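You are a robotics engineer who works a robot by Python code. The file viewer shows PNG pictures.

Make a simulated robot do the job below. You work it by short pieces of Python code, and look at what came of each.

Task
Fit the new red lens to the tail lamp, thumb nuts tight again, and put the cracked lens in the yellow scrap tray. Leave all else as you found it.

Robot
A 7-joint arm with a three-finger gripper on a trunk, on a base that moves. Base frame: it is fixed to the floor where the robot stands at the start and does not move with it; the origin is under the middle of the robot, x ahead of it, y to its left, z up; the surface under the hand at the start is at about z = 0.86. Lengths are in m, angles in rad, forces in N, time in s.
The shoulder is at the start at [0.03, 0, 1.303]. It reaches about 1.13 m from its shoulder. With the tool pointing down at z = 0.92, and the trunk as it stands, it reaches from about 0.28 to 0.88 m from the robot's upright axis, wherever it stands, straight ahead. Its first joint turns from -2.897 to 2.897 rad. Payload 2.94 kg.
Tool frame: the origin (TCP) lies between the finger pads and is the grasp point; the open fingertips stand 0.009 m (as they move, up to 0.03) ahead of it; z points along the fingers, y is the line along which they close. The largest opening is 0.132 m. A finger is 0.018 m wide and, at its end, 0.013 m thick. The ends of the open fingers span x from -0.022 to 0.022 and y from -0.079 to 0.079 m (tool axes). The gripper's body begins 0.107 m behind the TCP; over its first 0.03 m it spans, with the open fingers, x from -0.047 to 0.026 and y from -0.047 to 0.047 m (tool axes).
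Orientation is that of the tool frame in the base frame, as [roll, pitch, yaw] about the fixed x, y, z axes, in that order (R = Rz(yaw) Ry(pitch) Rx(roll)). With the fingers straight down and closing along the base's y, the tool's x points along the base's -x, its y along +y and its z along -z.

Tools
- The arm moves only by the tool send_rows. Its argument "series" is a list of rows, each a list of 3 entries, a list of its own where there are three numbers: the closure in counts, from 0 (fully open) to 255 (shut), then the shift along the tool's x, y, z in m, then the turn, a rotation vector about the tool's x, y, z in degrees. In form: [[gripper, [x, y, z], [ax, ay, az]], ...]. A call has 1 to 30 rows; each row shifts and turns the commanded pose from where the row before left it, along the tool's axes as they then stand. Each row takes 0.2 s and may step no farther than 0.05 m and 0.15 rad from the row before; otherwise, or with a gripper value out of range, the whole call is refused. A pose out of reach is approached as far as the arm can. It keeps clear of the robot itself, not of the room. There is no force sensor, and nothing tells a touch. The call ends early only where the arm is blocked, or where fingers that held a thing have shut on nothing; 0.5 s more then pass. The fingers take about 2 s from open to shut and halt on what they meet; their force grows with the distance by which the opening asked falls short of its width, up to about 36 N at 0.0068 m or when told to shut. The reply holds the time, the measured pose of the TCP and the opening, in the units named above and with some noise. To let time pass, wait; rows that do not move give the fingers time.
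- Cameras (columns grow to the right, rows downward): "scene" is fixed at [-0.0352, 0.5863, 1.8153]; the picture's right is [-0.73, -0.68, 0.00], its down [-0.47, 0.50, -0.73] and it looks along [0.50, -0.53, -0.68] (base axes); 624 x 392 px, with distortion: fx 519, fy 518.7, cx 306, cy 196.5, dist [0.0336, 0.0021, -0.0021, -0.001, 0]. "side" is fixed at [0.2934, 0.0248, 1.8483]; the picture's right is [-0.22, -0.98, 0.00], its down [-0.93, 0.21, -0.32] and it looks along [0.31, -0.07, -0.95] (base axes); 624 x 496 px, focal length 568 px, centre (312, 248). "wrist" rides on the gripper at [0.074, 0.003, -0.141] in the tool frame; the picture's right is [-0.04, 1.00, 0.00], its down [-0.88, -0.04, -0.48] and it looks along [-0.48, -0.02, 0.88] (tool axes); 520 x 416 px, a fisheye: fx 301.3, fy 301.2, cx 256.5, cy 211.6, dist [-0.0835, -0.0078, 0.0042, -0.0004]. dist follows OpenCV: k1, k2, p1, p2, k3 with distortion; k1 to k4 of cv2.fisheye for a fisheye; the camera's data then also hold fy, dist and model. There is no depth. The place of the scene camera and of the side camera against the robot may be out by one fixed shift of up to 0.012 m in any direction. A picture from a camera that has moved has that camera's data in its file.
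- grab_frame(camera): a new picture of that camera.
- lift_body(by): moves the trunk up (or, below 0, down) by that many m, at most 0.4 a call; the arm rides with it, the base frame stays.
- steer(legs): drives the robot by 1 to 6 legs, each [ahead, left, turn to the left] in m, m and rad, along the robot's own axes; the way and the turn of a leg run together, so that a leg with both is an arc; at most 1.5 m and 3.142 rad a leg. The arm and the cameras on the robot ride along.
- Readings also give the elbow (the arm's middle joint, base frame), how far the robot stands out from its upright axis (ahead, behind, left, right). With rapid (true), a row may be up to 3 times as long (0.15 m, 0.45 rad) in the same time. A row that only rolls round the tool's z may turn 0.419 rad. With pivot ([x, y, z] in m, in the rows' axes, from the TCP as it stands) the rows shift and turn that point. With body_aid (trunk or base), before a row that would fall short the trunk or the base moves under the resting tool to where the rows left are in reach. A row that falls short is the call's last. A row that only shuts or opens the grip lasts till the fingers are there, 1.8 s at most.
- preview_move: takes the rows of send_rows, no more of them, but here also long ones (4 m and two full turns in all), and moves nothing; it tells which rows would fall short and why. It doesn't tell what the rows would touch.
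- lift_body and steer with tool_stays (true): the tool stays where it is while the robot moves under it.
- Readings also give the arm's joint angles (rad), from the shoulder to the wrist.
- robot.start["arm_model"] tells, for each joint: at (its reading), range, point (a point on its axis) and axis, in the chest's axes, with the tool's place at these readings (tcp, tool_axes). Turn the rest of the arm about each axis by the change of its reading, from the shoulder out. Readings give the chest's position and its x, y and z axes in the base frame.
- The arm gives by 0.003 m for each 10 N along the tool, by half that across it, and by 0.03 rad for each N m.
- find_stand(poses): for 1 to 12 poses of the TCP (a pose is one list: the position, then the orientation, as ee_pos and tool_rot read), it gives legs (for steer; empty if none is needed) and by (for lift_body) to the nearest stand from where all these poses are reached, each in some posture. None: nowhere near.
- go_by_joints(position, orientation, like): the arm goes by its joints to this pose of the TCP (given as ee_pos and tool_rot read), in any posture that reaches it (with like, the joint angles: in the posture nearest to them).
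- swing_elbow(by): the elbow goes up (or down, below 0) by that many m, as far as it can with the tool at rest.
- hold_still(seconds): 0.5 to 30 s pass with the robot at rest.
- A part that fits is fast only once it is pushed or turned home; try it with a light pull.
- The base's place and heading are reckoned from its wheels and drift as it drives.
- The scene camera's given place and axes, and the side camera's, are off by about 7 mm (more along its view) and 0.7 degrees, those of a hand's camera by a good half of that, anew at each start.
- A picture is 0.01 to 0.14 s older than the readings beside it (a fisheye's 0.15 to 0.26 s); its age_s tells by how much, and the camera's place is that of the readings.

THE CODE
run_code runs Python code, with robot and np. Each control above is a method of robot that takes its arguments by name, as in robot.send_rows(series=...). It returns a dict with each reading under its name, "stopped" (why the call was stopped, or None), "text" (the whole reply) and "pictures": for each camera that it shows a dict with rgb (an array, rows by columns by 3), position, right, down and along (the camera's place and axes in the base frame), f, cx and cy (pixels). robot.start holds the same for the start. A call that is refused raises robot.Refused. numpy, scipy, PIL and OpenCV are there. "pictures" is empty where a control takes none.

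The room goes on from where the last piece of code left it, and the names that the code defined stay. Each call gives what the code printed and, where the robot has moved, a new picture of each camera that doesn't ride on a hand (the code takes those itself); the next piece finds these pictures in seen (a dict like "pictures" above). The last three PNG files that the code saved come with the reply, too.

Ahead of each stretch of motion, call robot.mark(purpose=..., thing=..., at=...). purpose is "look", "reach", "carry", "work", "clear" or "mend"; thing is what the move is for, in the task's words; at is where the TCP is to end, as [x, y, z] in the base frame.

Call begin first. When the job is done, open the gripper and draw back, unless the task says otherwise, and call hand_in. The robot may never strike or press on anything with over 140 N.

Request:
begin()

```text
The code runs in /workdir/runs/start0.
t: 0.0
ee_pos: [0.3358, -0.4074, 1.0779]
tool_rot: [3.139, 0.0, -3.141]
width: 0.132
joint angles: [0.929, 0.195, 0.562, 1.749, 0.002, 0.634, -0.93]
elbow: [0.1664, -0.1817, 1.6579]
trunk travel left (down, up): [-0.366, 0.174]
robot x, y, heading: [0.0028, 0.0019, -0.005]
stands out: [0.401, 0.27, 0.27, 0.496]
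chest position: [0.0048, -0.0022, 1.3022]
chest axes: [[1.0, 0.0, -0.0028], [0.0, 1.0, 0.0021], [0.0028, -0.0021, 1.0]]
at 0 s; pictures: scene, side
```

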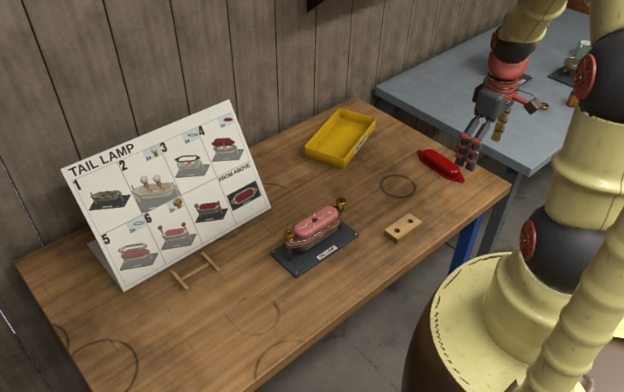

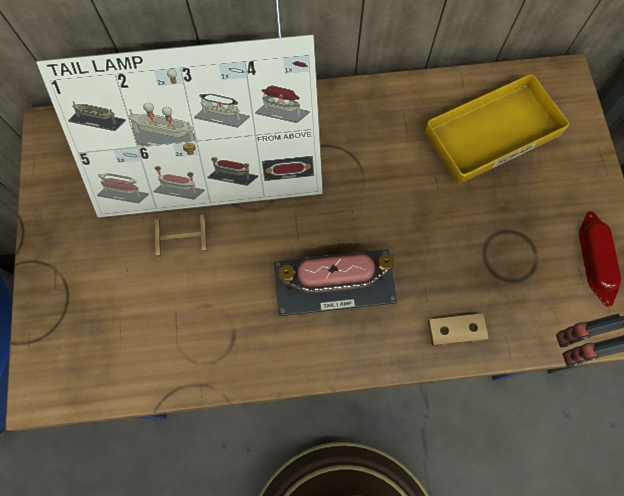

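```python
from PIL import Image
import cv2
print(robot.start.keys())
for k,v in robot.start.items():
    if k not in('pictures',): print(k,v)
P=robot.start['pictures']
for k,v in P.items():
    print(k,{a:b for a,b in v.items() if a!='rgb'})
def crop(pic,box,s,name):
    im=Image.fromarray(pic['rgb'] if isinstance(pic,dict) else pic).crop(box)
    im=im.resize((int(im.width*s),int(im.height*s)),Image.LANCZOS); im.save(name)
crop(P['side'],(30,25,340,230),4,'a.png')
crop(P['side'],(260,220,420,330),7,'b.png')
crop(P['scene'],(255,180,435,290),7,'c.png')
```

```text
dict_keys(['stopped', 'text', 't', 'ee_pos', 'tool_rot', 'width', 'joint angles', 'elbow', 'trunk travel left (down, up)', 'robot x, y, heading', 'stands out', 'chest position', 'chest axes', 'pictures', 'arm_model'])
stopped None
text t: 0.0
ee_pos: [0.3358, -0.4074, 1.0779]
tool_rot: [3.139, 0.0, -3.141]
width: 0.132
joint angles: [0.929, 0.195, 0.562, 1.749, 0.002, 0.634, -0.93]
elbow: [0.1664, -0.1817, 1.6579]
trunk travel left (down, up): [-0.366, 0.174]
robot x, y, heading: [0.0028, 0.0019, -0.005]
stands out: [0.401, 0.27, 0.27, 0.496]
chest position: [0.0048, -0.0022, 1.3022]
chest axes: [[1.0, 0.0, -0.0028], [0.0, 1.0, 0.0021], [0.0028, -0.0021, 1.0]]
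t 0.0
ee_pos [0.3358, -0.4074, 1.0779]
tool_rot [3.139, 0.0, -3.141]
width 0.132
joint angles [0.929, 0.195, 0.562, 1.749, 0.002, 0.634, -0.93]
elbow [0.1664, -0.1817, 1.6579]
trunk travel left (down, up) [-0.366, 0.174]
robot x, y, heading [0.0028, 0.0019, -0.005]
stands out [0.401, 0.27, 0.27, 0.496]
chest position [0.0048, -0.0022, 1.3022]
chest axes [[1.0, 0.0, -0.0028], [0.0, 1.0, 0.0021], [0.0028, -0.0021, 1.0]]
arm_model {'at': [0.92852, 0.19548, 0.56165, 1.74899, 0.00105, 0.63355, -0.92939], 'range': [[-2.86234, 2.86234], [-1.46608, 2.05949], [-0.45379, 1.65806], [0.03491, 2.56563], [-2.86234, 2.86234], [-2.00713, 2.00713], [-3.00197, 3.00197]], 'point': [[0.0268, 0.0024, -0.1769], [0.0263, 0.0028, 0.0011], [0.0517, -0.0315, 0.2206], [0.1614, -0.1784, 0.3552], [0.2287, -0.2682, 0.2739], [0.3291, -0.4021, 0.0486], [0.3294, -0.4023, -0.0214]], 'axis': [[0.0028, -0.0021, -1.0], [0.8008, 0.599, 0.001], [0.8008, 0.599, 0.001], [0.8008, 0.599, 0.001], [0.3577, -0.477, -0.8028], [0.8013, 0.5983, 0.0016], [0.0044, -0.0033, -1.0]], 'slides': [False, False, False, False, False, False, False], 'tcp': [0.3303, -0.403, -0.2194], 'tool_axes': [[-1.0, 0.0, -0.0044], [0.0, 1.0, -0.0033], [0.0044, -0.0033, -1.0]]}
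scene {'position': array([-0.0352,  0.5863,  1.8153]), 'right': array([-0.7291, -0.6844,  0.    ]), 'down': array([-0.4654,  0.4958, -0.7332]), 'along': array([ 0.5018, -0.5346, -0.68  ]), 'f': 519.0, 'cx': 306.0, 'cy': 196.5, 'fy': 518.7, 'dist': array([ 0.0336,  0.0021, -0.0021, -0.001 ,  0.    ]), 'model': 'radial', 'age_s': 0.122}
wrist {'position': array([ 0.2622, -0.4044,  1.2192]), 'right': array([0.0432, 0.9991, 0.0013]), 'down': array([ 0.8796, -0.0386,  0.4741]), 'along': array([ 0.4737, -0.0193, -0.8805]), 'f': 301.3, 'cx': 256.5, 'cy': 211.6, 'fy': 301.2, 'dist': array([-0.0835, -0.0078,  0.0042, -0.0004]), 'model': 'fisheye', 'age_s': 0.182}
side {'position': array([0.2934, 0.0248, 1.8483]), 'right': array([-0.2164, -0.9763,  0.    ]), 'down': array([-0.9251,  0.2051, -0.3197]), 'along': array([ 0.3121, -0.0692, -0.9475]), 'f': 568.5, 'cx': 312.0, 'cy': 248.0, 'age_s': 0.113}
at 0 s; pictures: a.png, b.png, c.png
```

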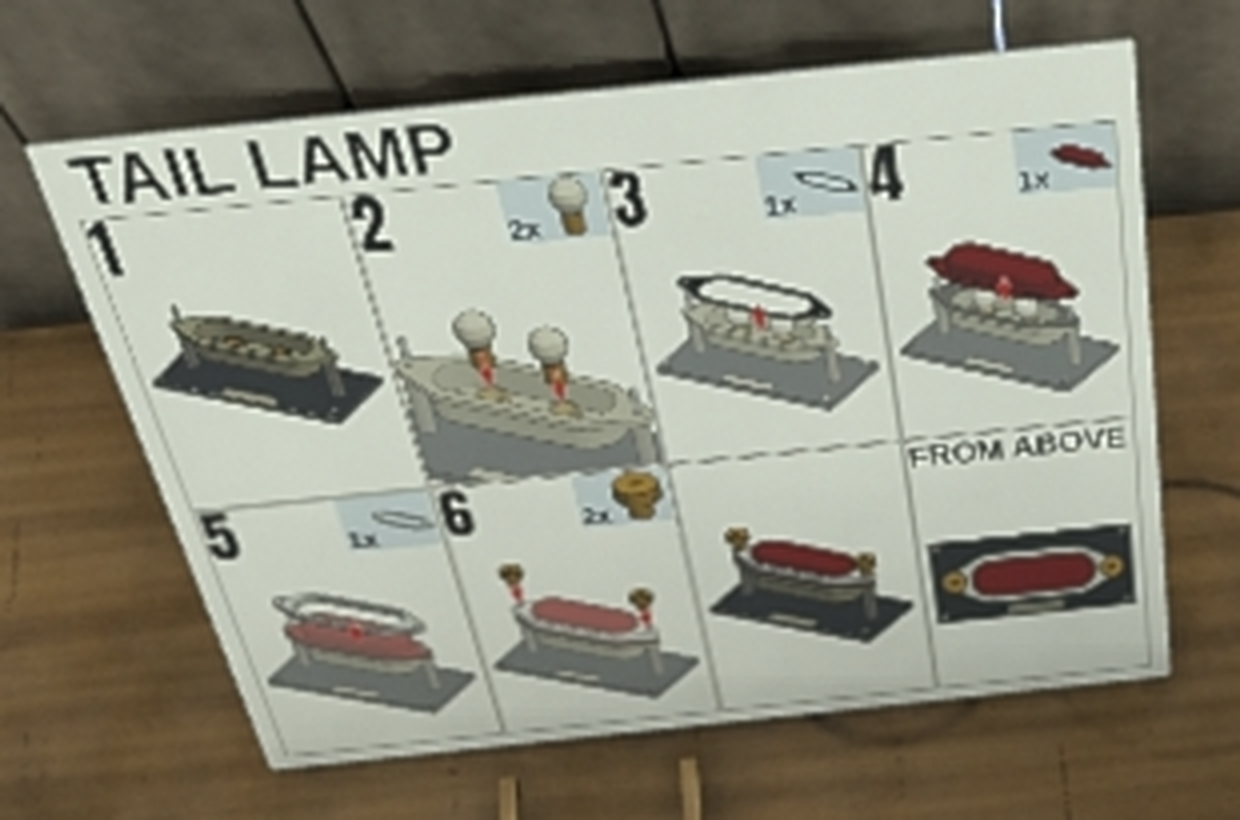

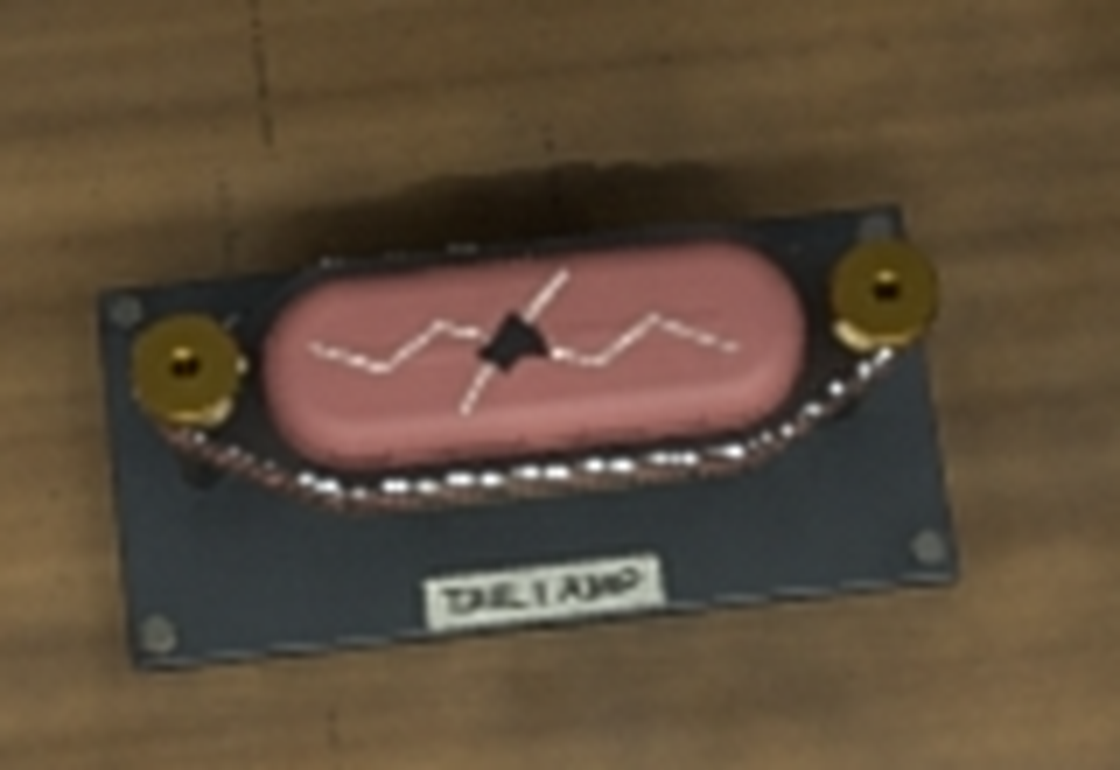

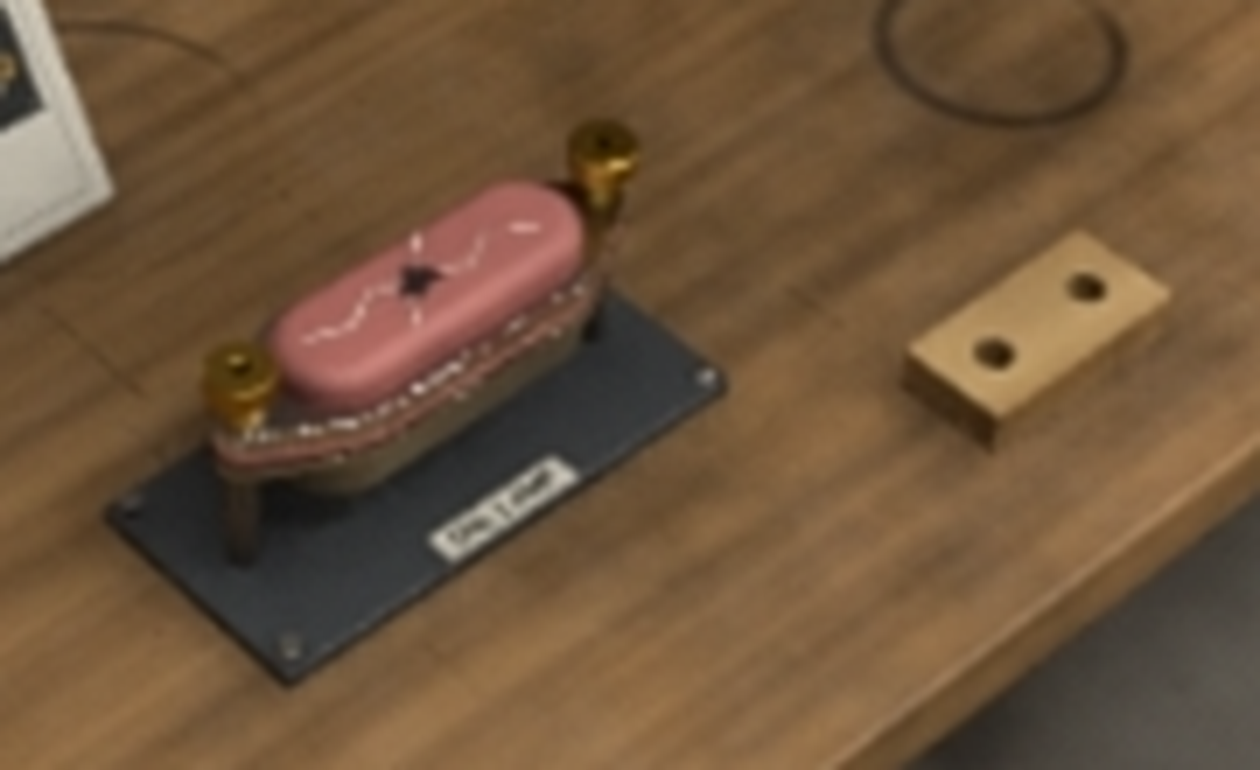

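```python
def grab(cam,n=1):
    acc=None
    for i in range(n):
        r=robot.grab_frame(camera=cam); p=r['pictures'][cam]
        acc=p['rgb'].astype(float) if acc is None else acc+p['rgb']
    p=dict(p); p['rgb']=np.clip(acc/n+0.5,0,255).astype(np.uint8); p['r']={k:v for k,v in r.items() if k!='pictures'}
    return p
side0=grab('side',8); scene0=grab('scene',8); w0=grab('wrist',4)
print(w0['r'])
crop(w0,(0,0,520,416),2.5,'a.png')
crop(side0,(410,60,624,380),4,'b.png')
crop(scene0,(400,20,570,200),6,'c.png')
```

```text
{'stopped': None, 'text': 'taken', 'taken': ''}
at 0 s; pictures: a.png, b.png, c.png
```

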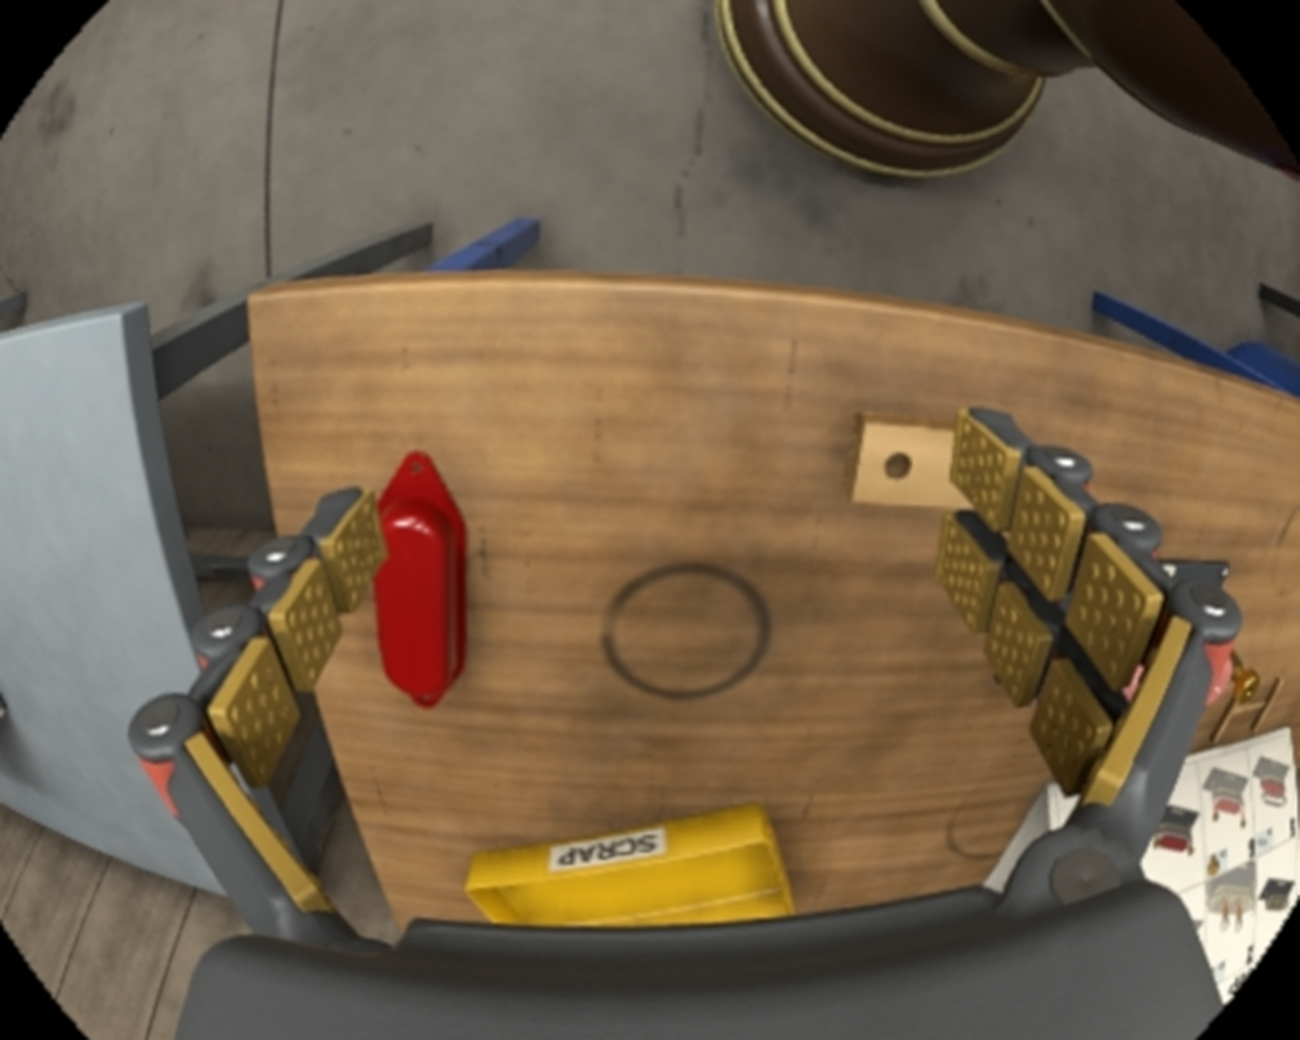

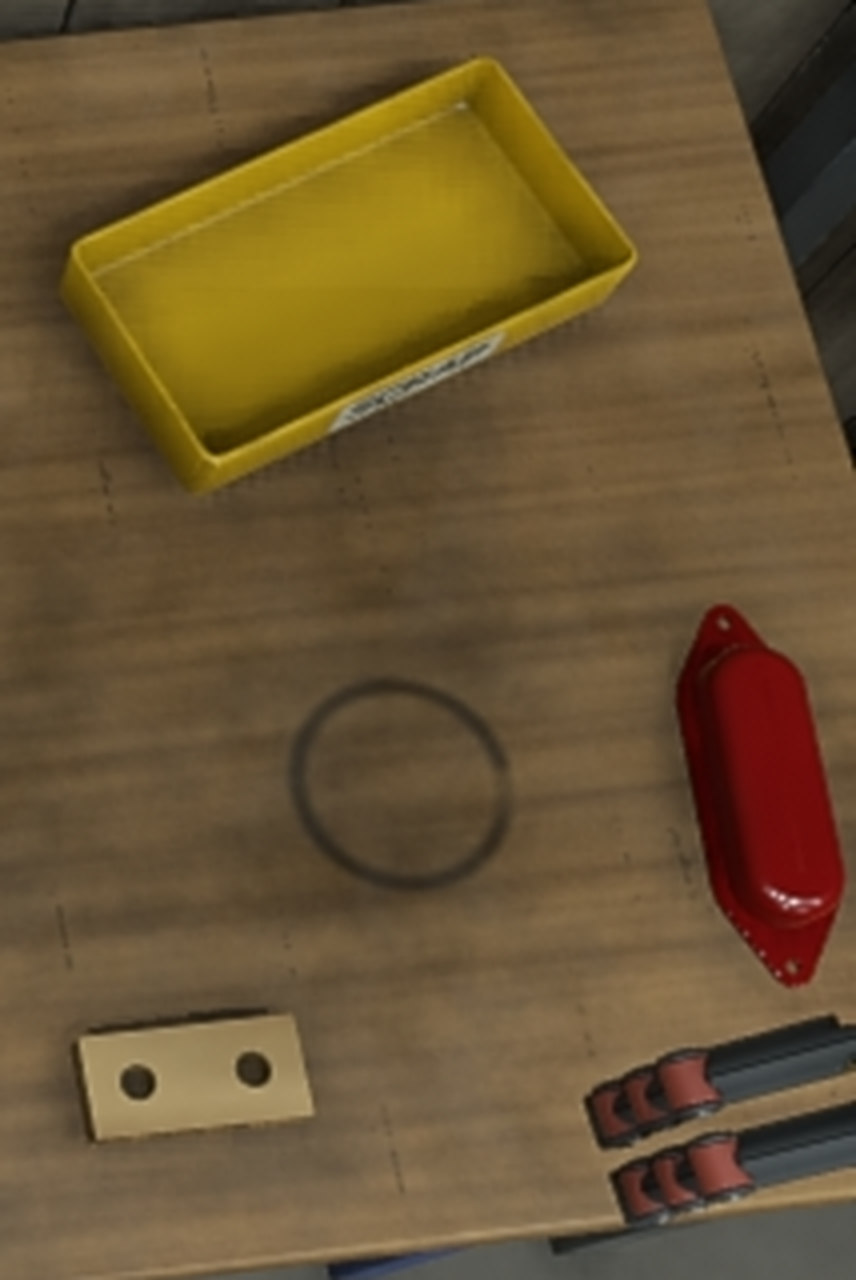

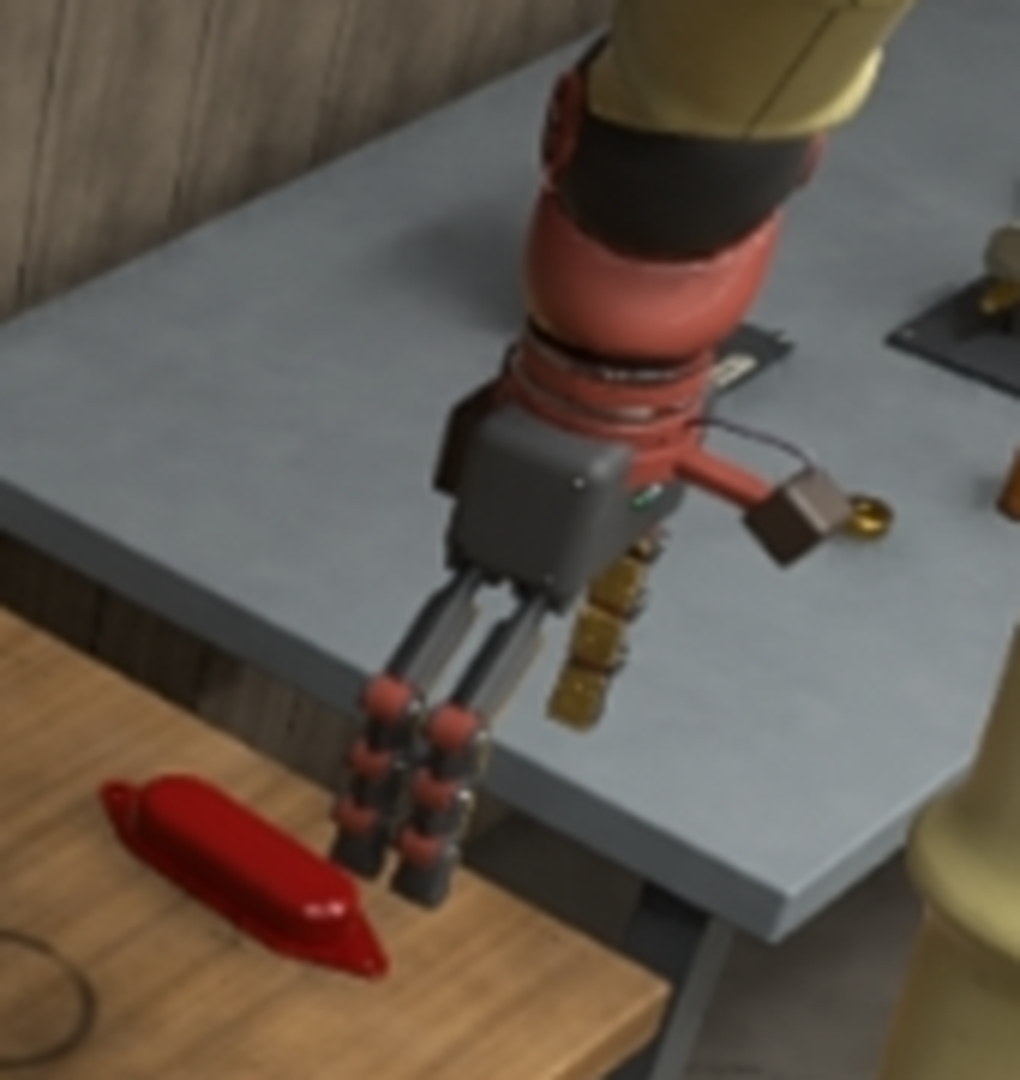

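```python
from scipy.spatial.transform import Rotation as Rot
from scipy.optimize import least_squares
from PIL import ImageDraw
def camR(p):
    R=np.array([p['right'],p['down'],p['along']],float).T
    u,s,vt=np.linalg.svd(R); return u@vt
def KK(p): return np.array([[p['f'],0,p['cx']],[0,p.get('fy',p['f']),p['cy']],[0,0,1.]])
def proj(p,X):
    X=np.atleast_2d(np.array(X,float)); Xc=(X-p['position'])@camR(p)
    m=p.get('model')
    if m=='fisheye':
        r=np.hypot(Xc[:,0],Xc[:,1]); th=np.arctan2(r,Xc[:,2]); k=p['dist']
        td=th*(1+k[0]*th**2+k[1]*th**4+k[2]*th**6+k[3]*th**8)
        x=Xc[:,0]*td/np.maximum(r,1e-12); y=Xc[:,1]*td/np.maximum(r,1e-12)
    else:
        x=Xc[:,0]/Xc[:,2]; y=Xc[:,1]/Xc[:,2]
        if m=='radial':
            k1,k2,p1,p2,k3=p['dist']; r2=x*x+y*y; c=1+k1*r2+k2*r2**2+k3*r2**3
            x,y=x*c+2*p1*x*y+p2*(r2+2*x*x), y*c+p1*(r2+2*y*y)+2*p2*x*y
    return np.c_[p['f']*x+p['cx'],p.get('fy',p['f'])*y+p['cy']]
def ray(p,uv):
    uv=np.array(uv,float).reshape(-1,1,2); m=p.get('model')
    if m=='fisheye': n=cv2.fisheye.undistortPoints(uv,KK(p),np.array(p['dist'],float))
    elif m=='radial': n=cv2.undistortPoints(uv,KK(p),np.array(p['dist'],float))
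    else: n=cv2.undistortPoints(uv,KK(p),None)
    n=n.reshape(-1,2); d=np.c_[n,np.ones(len(n))]@camR(p).T
    return d/np.linalg.norm(d,axis=1)[:,None]
def onz(p,uv,z):
    d=ray(p,uv); t=(z-p['position'][2])/d[:,2]; return np.squeeze(p['position']+d*t[:,None])
def tri(obs):
    A=np.zeros((3,3)); b=np.zeros(3)
    for p,uv in obs:
        d=ray(p,uv)[0]; M=np.eye(3)-np.outer(d,d); A+=M; b+=M@p['position']
    X=np.linalg.solve(A,b)
    return X,[np.round(proj(p,X)[0]-uv,2) for p,uv in obs]
# convention: pixel coordinate u is continuous, with the picture's edge at 0
def view(pic,box,s,name,pts=None,lines=None,step=10,gamma=1.0):
    rgb=pic['rgb']
    if gamma!=1: rgb=(255*(rgb/255.)**gamma).astype(np.uint8)
    im=Image.fromarray(rgb).crop(box); im=im.resize((int(im.width*s),int(im.height*s)),Image.BICUBIC)
    d=ImageDraw.Draw(im)
    for u in range(-(-box[0]//step)*step,box[2],step):
        d.line([((u-box[0])*s,0),((u-box[0])*s,8)],fill='white'); d.text(((u-box[0])*s+2,8),str(u),fill='white')
    for v in range(-(-box[1]//step)*step,box[3],step):
        d.line([(0,(v-box[1])*s),(8,(v-box[1])*s)],fill='white'); d.text((10,(v-box[1])*s-4),str(v),fill='white')
    if pts is not None:
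        for u,v in np.array(pts).reshape(-1,2):
            x,y=(u-box[0])*s,(v-box[1])*s; d.line([(x-5,y),(x+5,y)],fill='cyan'); d.line([(x,y-5),(x,y+5)],fill='cyan')
    if lines is not None:
        cols=['cyan','lime','yellow','magenta','white','orange']
        for i,L in enumerate(lines):
            d.line([((u-box[0])*s,(v-box[1])*s) for u,v in L],fill=cols[i%6])
    im.save(name)
view(side0,(265,235,410,325),9,'a.png',gamma=0.7)
view(scene0,(262,185,372,285),11,'b.png',gamma=0.7)
view(scene0,(55,90,280,300),5.5,'c.png')
```

```text
at 0 s; pictures: a.png, b.png, c.png
```

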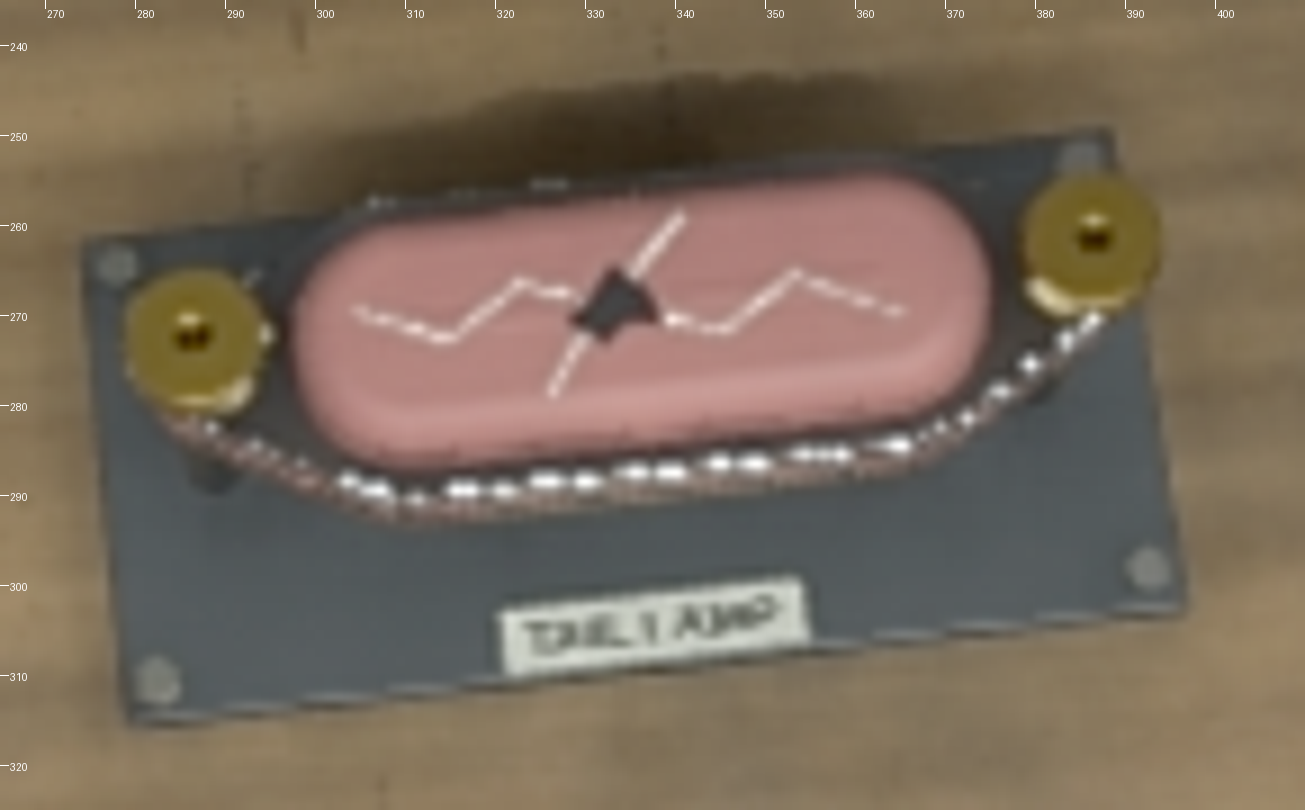

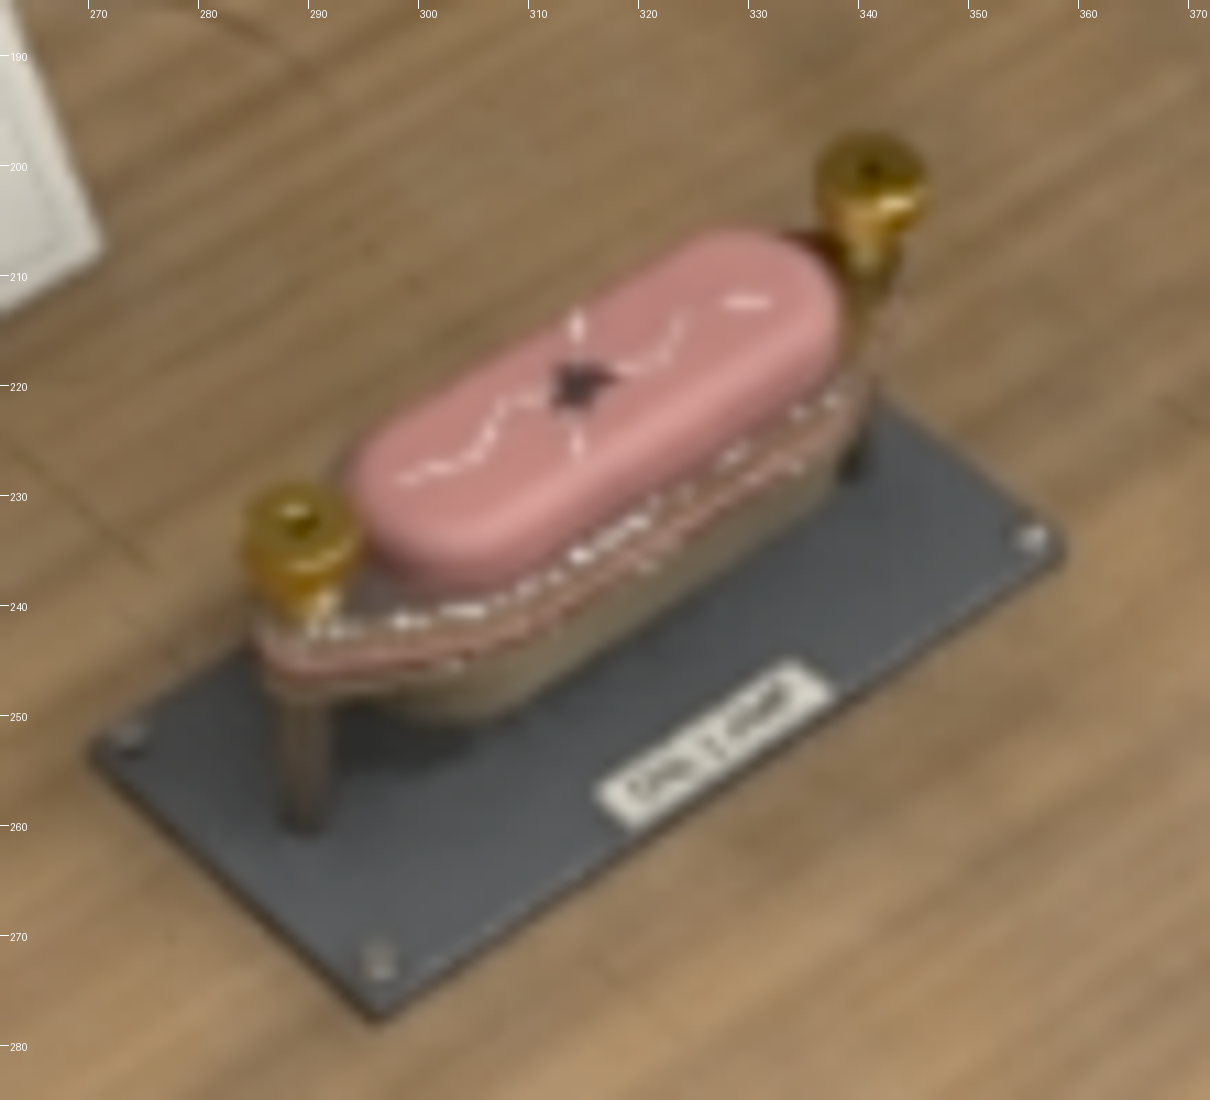

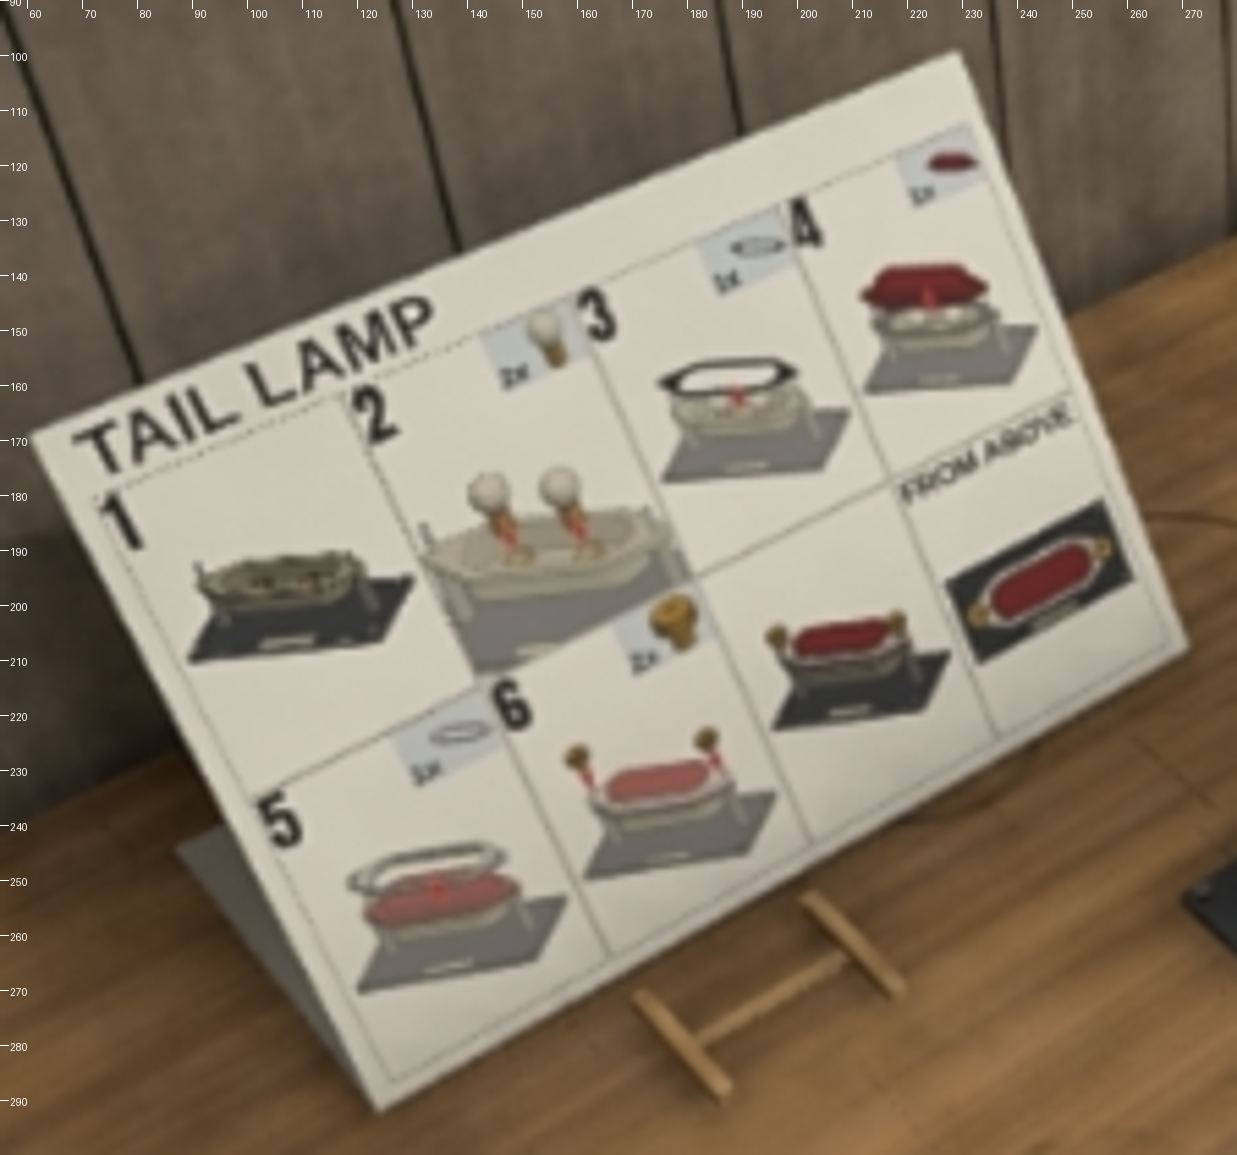

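```python
view(side0,(420,200,624,360),6.5,'a.png',gamma=0.8)
view(scene0,(295,95,520,250),6,'b.png',gamma=0.8)
view(w0,(90,100,400,300),4.2,'c.png',step=20)
```

```text
at 0 s; pictures: a.png, b.png, c.png
```

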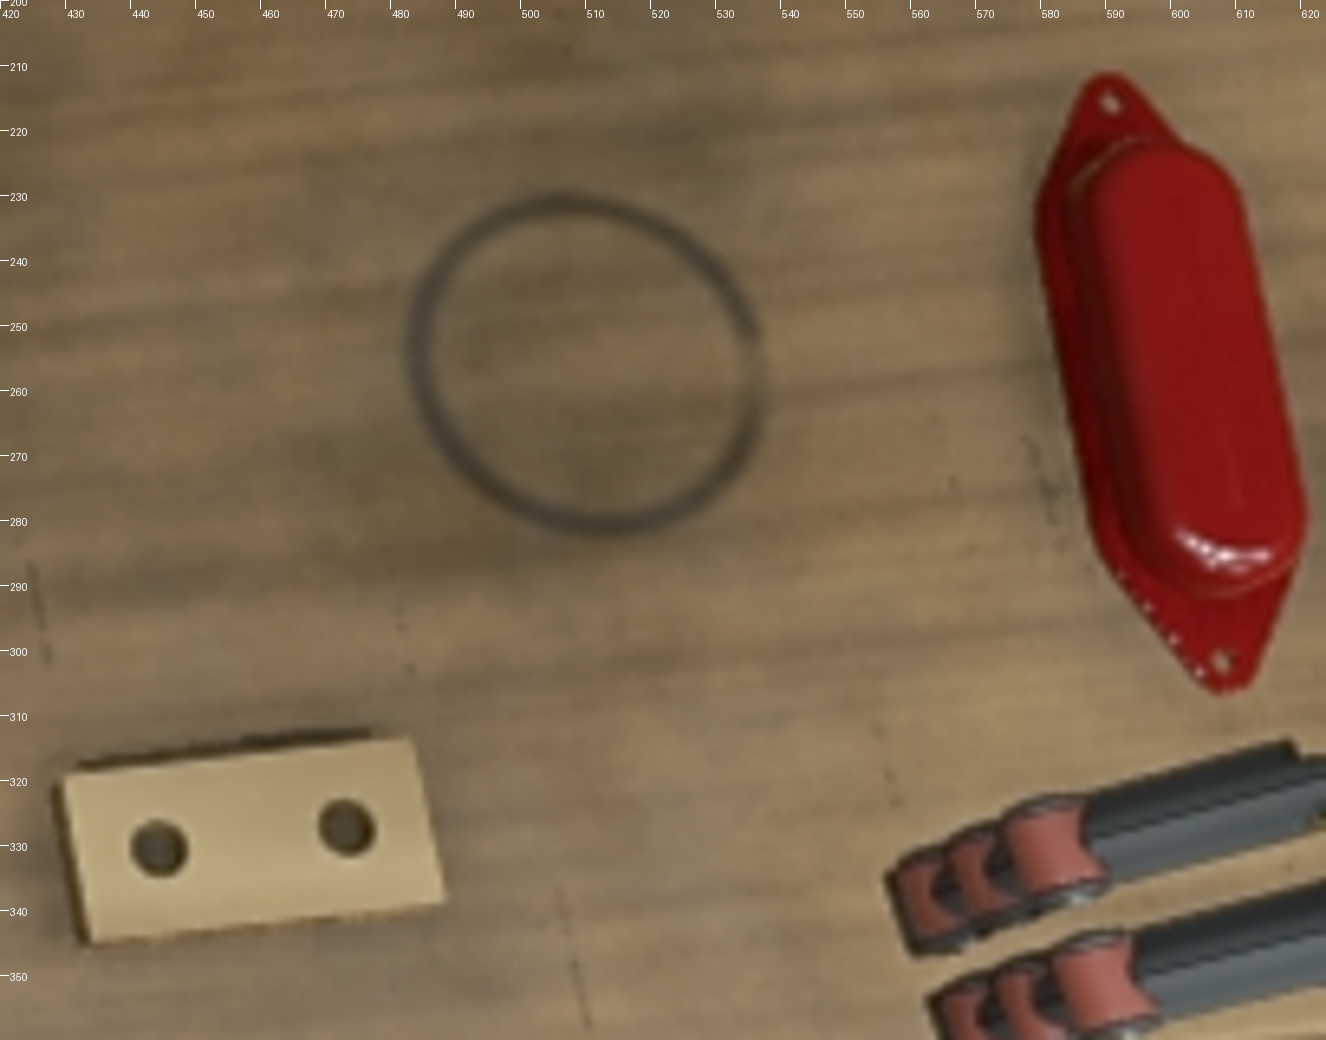

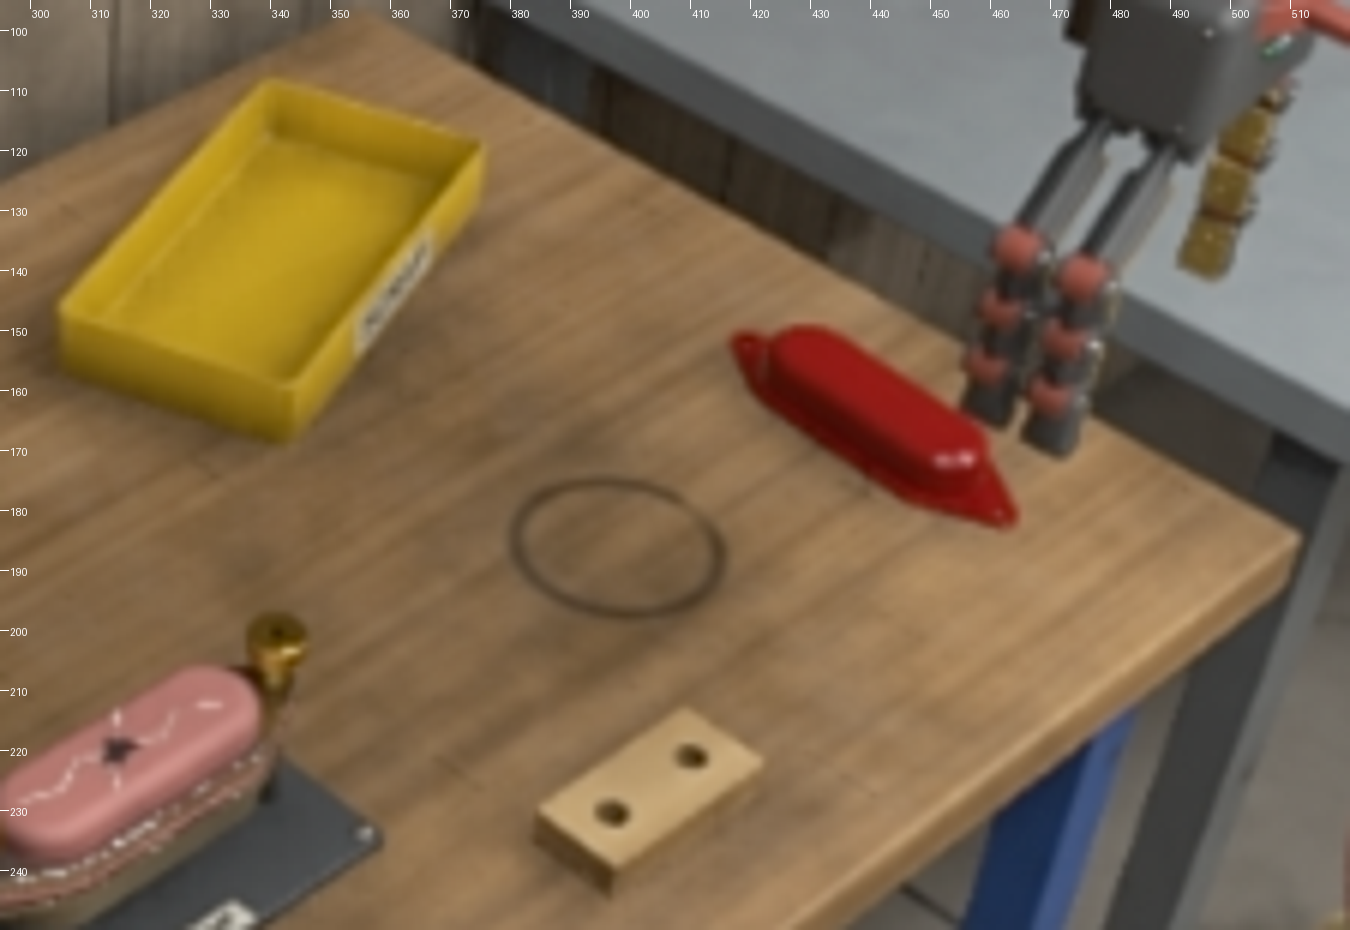

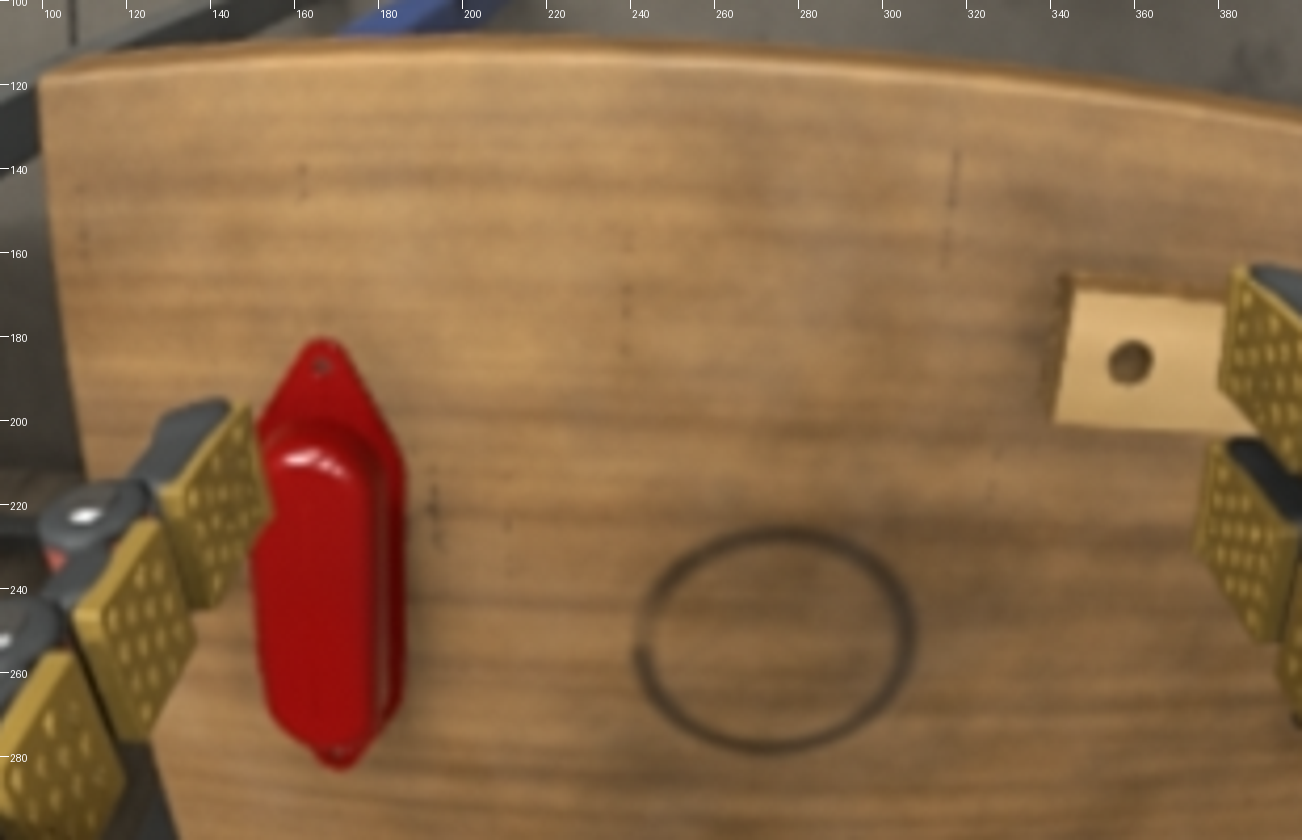

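```python
def px(box0,s,x,y): return np.array([box0[0]+x/s,box0[1]+y/s])
A=lambda x,y:px((265,235),9,x,y); B=lambda x,y:px((262,185),11,x,y)
A2=lambda x,y:px((420,200),6.5,x,y); B2=lambda x,y:px((295,95),6,x,y); C2=lambda x,y:px((90,100),4.2,x,y)
B3=lambda x,y:px((55,90),5.5,x,y); A4=lambda x,y:px((410,60),4,x,y)
pics={'side':side0,'scene':scene0,'w0':w0}
OBS={
'nutL':{'side':A(193,334),'scene':B(298,520)},
'nutR':{'side':A(1093,235),'scene':B(872,168)},
'chip':{'side':A(613,305),'scene':B(580,386)},
'sNL':{'side':A(157,680),'scene':B(379,958)},
'sNR':{'side':A(1149,567),'scene':B(1033,535)},
'sFL':{'side':A(117,265),'scene':B(130,738)},
'hL':{'side':A2(159,848),'scene':B2(611,813)},
'hR':{'side':A2(347,828),'scene':B2(691,756),'w0':C2(1130,362)},
'bNR':{'side':A2(447,902),'scene':B2(764,762),'w0':C2(1074,289)},
'bFR':{'side':A2(413,738),'scene':B2(687,707),'w0':C2(1054,423)},
'ring':{'side':A2(587,364),'scene':B2(617,548),'w0':C2(774,641)},
'lensN':{'side':A2(1222,661),'scene':B2(1000,512),'w0':C2(322,365)},
'lensF':{'side':A2(1110,103),'scene':B2(749,342),'w0':C2(338,751)},
'tcorner':{'scene':B2(1301,538),'w0':C2(38,79)},
'trayFL':{'side':A4(75,245),'scene':B2(58,308)},
'trayFR':{'side':A4(490,57),'scene':B2(268,80)},
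'trayNR':{'side':A4(637,257),'scene':B2(486,144)},
'trayNL':{'side':A4(214,461),'scene':B2(292,391)},
'rackFL':{'side':np.array([156.8,219.8]),'scene':B3(640,993)},
'rackFR':{'side':np.array([202.2,215]),'scene':B3(808,895)},
}
for k,o in OBS.items():
    X,e=tri([(pics[c],uv) for c,uv in o.items()]); print(k,X.round(4),e)
view(side0,(135,200,235,270),10,'a.png',gamma=0.8)
view(scene0,(155,235,235,305),12,'b.png',gamma=0.8)
```

```text
nutL [0.5621 0.0086 0.9321] [array([0.31, 0.34]), array([-0.32, -0.1 ])]
nutR [ 0.5458 -0.1606  0.9288] [array([0.16, 0.16]), array([-0.15, -0.04])]
chip [ 0.5538 -0.0705  0.9198] [array([0.44, 0.48]), array([-0.44, -0.13])]
sNL [0.5203 0.0287 0.8393] [array([0.25, 0.27]), array([-0.27, -0.08])]
sNR [ 0.5016 -0.1737  0.8294] [array([0.29, 0.31]), array([-0.29, -0.06])]
sFL [0.6085 0.0191 0.8346] [array([0.38, 0.42]), array([-0.4 , -0.14])]
hL [ 0.4232 -0.2448  0.8427] [array([-0.38, -0.37]), array([0.35, 0.05])]
hR [ 0.4124 -0.2797  0.8708] [array([-4.58,  1.47]), array([-0.15, -3.13]), array([-3.01, -3.47])]
bNR [ 0.3885 -0.2999  0.8686] [array([-4.89,  1.24]), array([-0.11, -3.07]), array([-3.29, -3.69])]
bFR [ 0.4318 -0.3038  0.871 ] [array([-4.81,  1.54]), array([-0.29, -3.44]), array([-3.12, -4.11])]
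ring [ 0.528  -0.3927  0.8474] [array([-5.22,  1.4 ]), array([ 0.17, -3.26]), array([-2.8 , -3.38])]
lensN [ 0.4123 -0.5414  0.841 ] [array([-5.28, -0.78]), array([-0.1 , -2.44]), array([-2.86, -5.03])]
lensF [ 0.5711 -0.5638  0.8519] [array([-5.77,  0.82]), array([ 0.12, -3.76]), array([-2.16, -4.76])]
tcorner [ 0.3073 -0.6501  0.8088] [array([-0.96, -0.18]), array([-0.7 , -1.36])]
trayFL [ 0.834  -0.3345  0.8496] [array([-0.17, -0.19]), array([0.15, 0.05])]
trayFR [ 0.9035 -0.5828  0.8359] [array([-0.52, -0.54]), array([0.45, 0.13])]
trayNR [ 0.7727 -0.6134  0.8387] [array([-0.6 , -0.54]), array([0.48, 0.09])]
trayNL [ 0.7061 -0.3678  0.8464] [array([-0.27, -0.28]), array([0.25, 0.06])]
rackFL [0.7462 0.2279 0.8344] [array([0.39, 0.44]), array([-0.42, -0.19])]
rackFR [0.7381 0.1418 0.8332] [array([0.26, 0.3 ]), array([-0.28, -0.12])]
at 0 s; pictures: a.png, b.png
```

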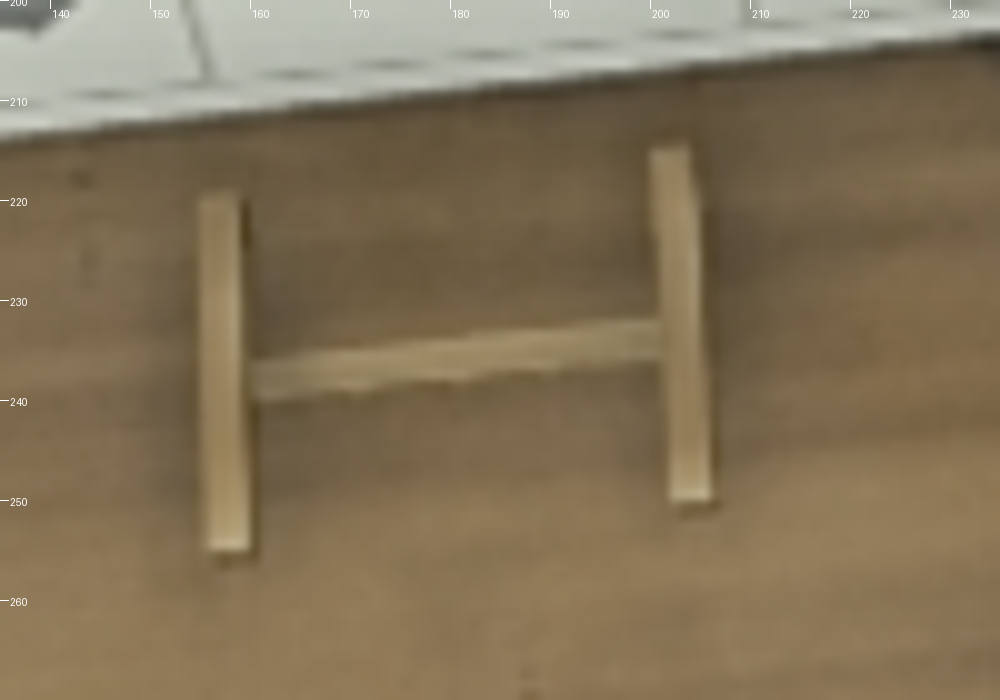

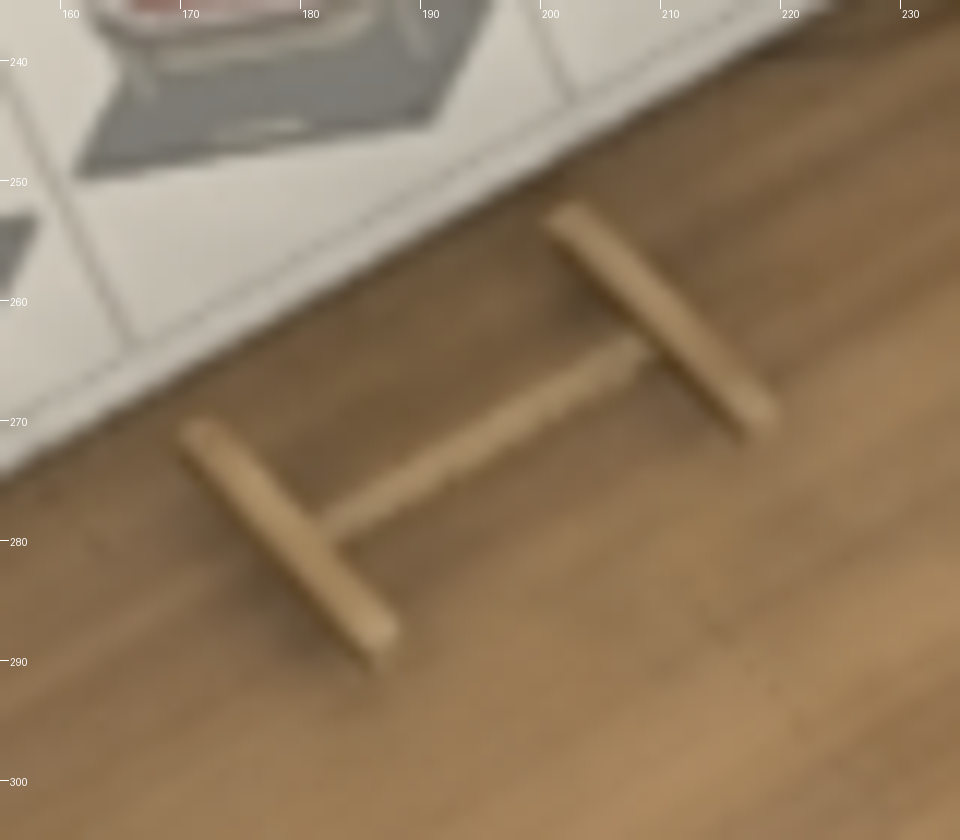

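```python
for i in range(4):
    p=robot.grab_frame(camera='wrist')['pictures']['wrist']; print(p['position'],p['right'],p['down'],p['along'])
def Rrpy(r): return Rot.from_euler('xyz',r).as_matrix()
R0=Rrpy(robot.start['tool_rot']); p0=np.array(robot.start['ee_pos'])
w=P['wrist']; print(R0.T@(w['position']-p0)); print((R0.T@camR(w)).T)
import inspect
print([m for m in dir(robot) if not m.startswith('_')])
view(w0,(20,150,200,400),5,'a.png',step=20)
view(w0,(340,140,520,400),5,'b.png',step=20)
```

```text
[ 0.2622 -0.4044  1.2192] [0.0432 0.9991 0.0013] [ 0.8796 -0.0386  0.4741] [ 0.4737 -0.0193 -0.8805]
[ 0.2622 -0.4044  1.2192] [0.0432 0.9991 0.0013] [ 0.8796 -0.0386  0.4741] [ 0.4737 -0.0193 -0.8805]
[ 0.2622 -0.4044  1.2192] [0.0432 0.9991 0.0013] [ 0.8796 -0.0386  0.4741] [ 0.4737 -0.0193 -0.8805]
[ 0.2622 -0.4044  1.2192] [0.0432 0.9991 0.0013] [ 0.8796 -0.0386  0.4741] [ 0.4737 -0.0193 -0.8805]
[ 0.07359821  0.00340995 -0.14129163]
[[-0.04376005  0.99904124  0.00128592]
 [-0.87960277 -0.03791804 -0.47419531]
 [-0.47369191 -0.02188191  0.88041874]]
['Refused', 'start']
at 0 s; pictures: a.png, b.png
```

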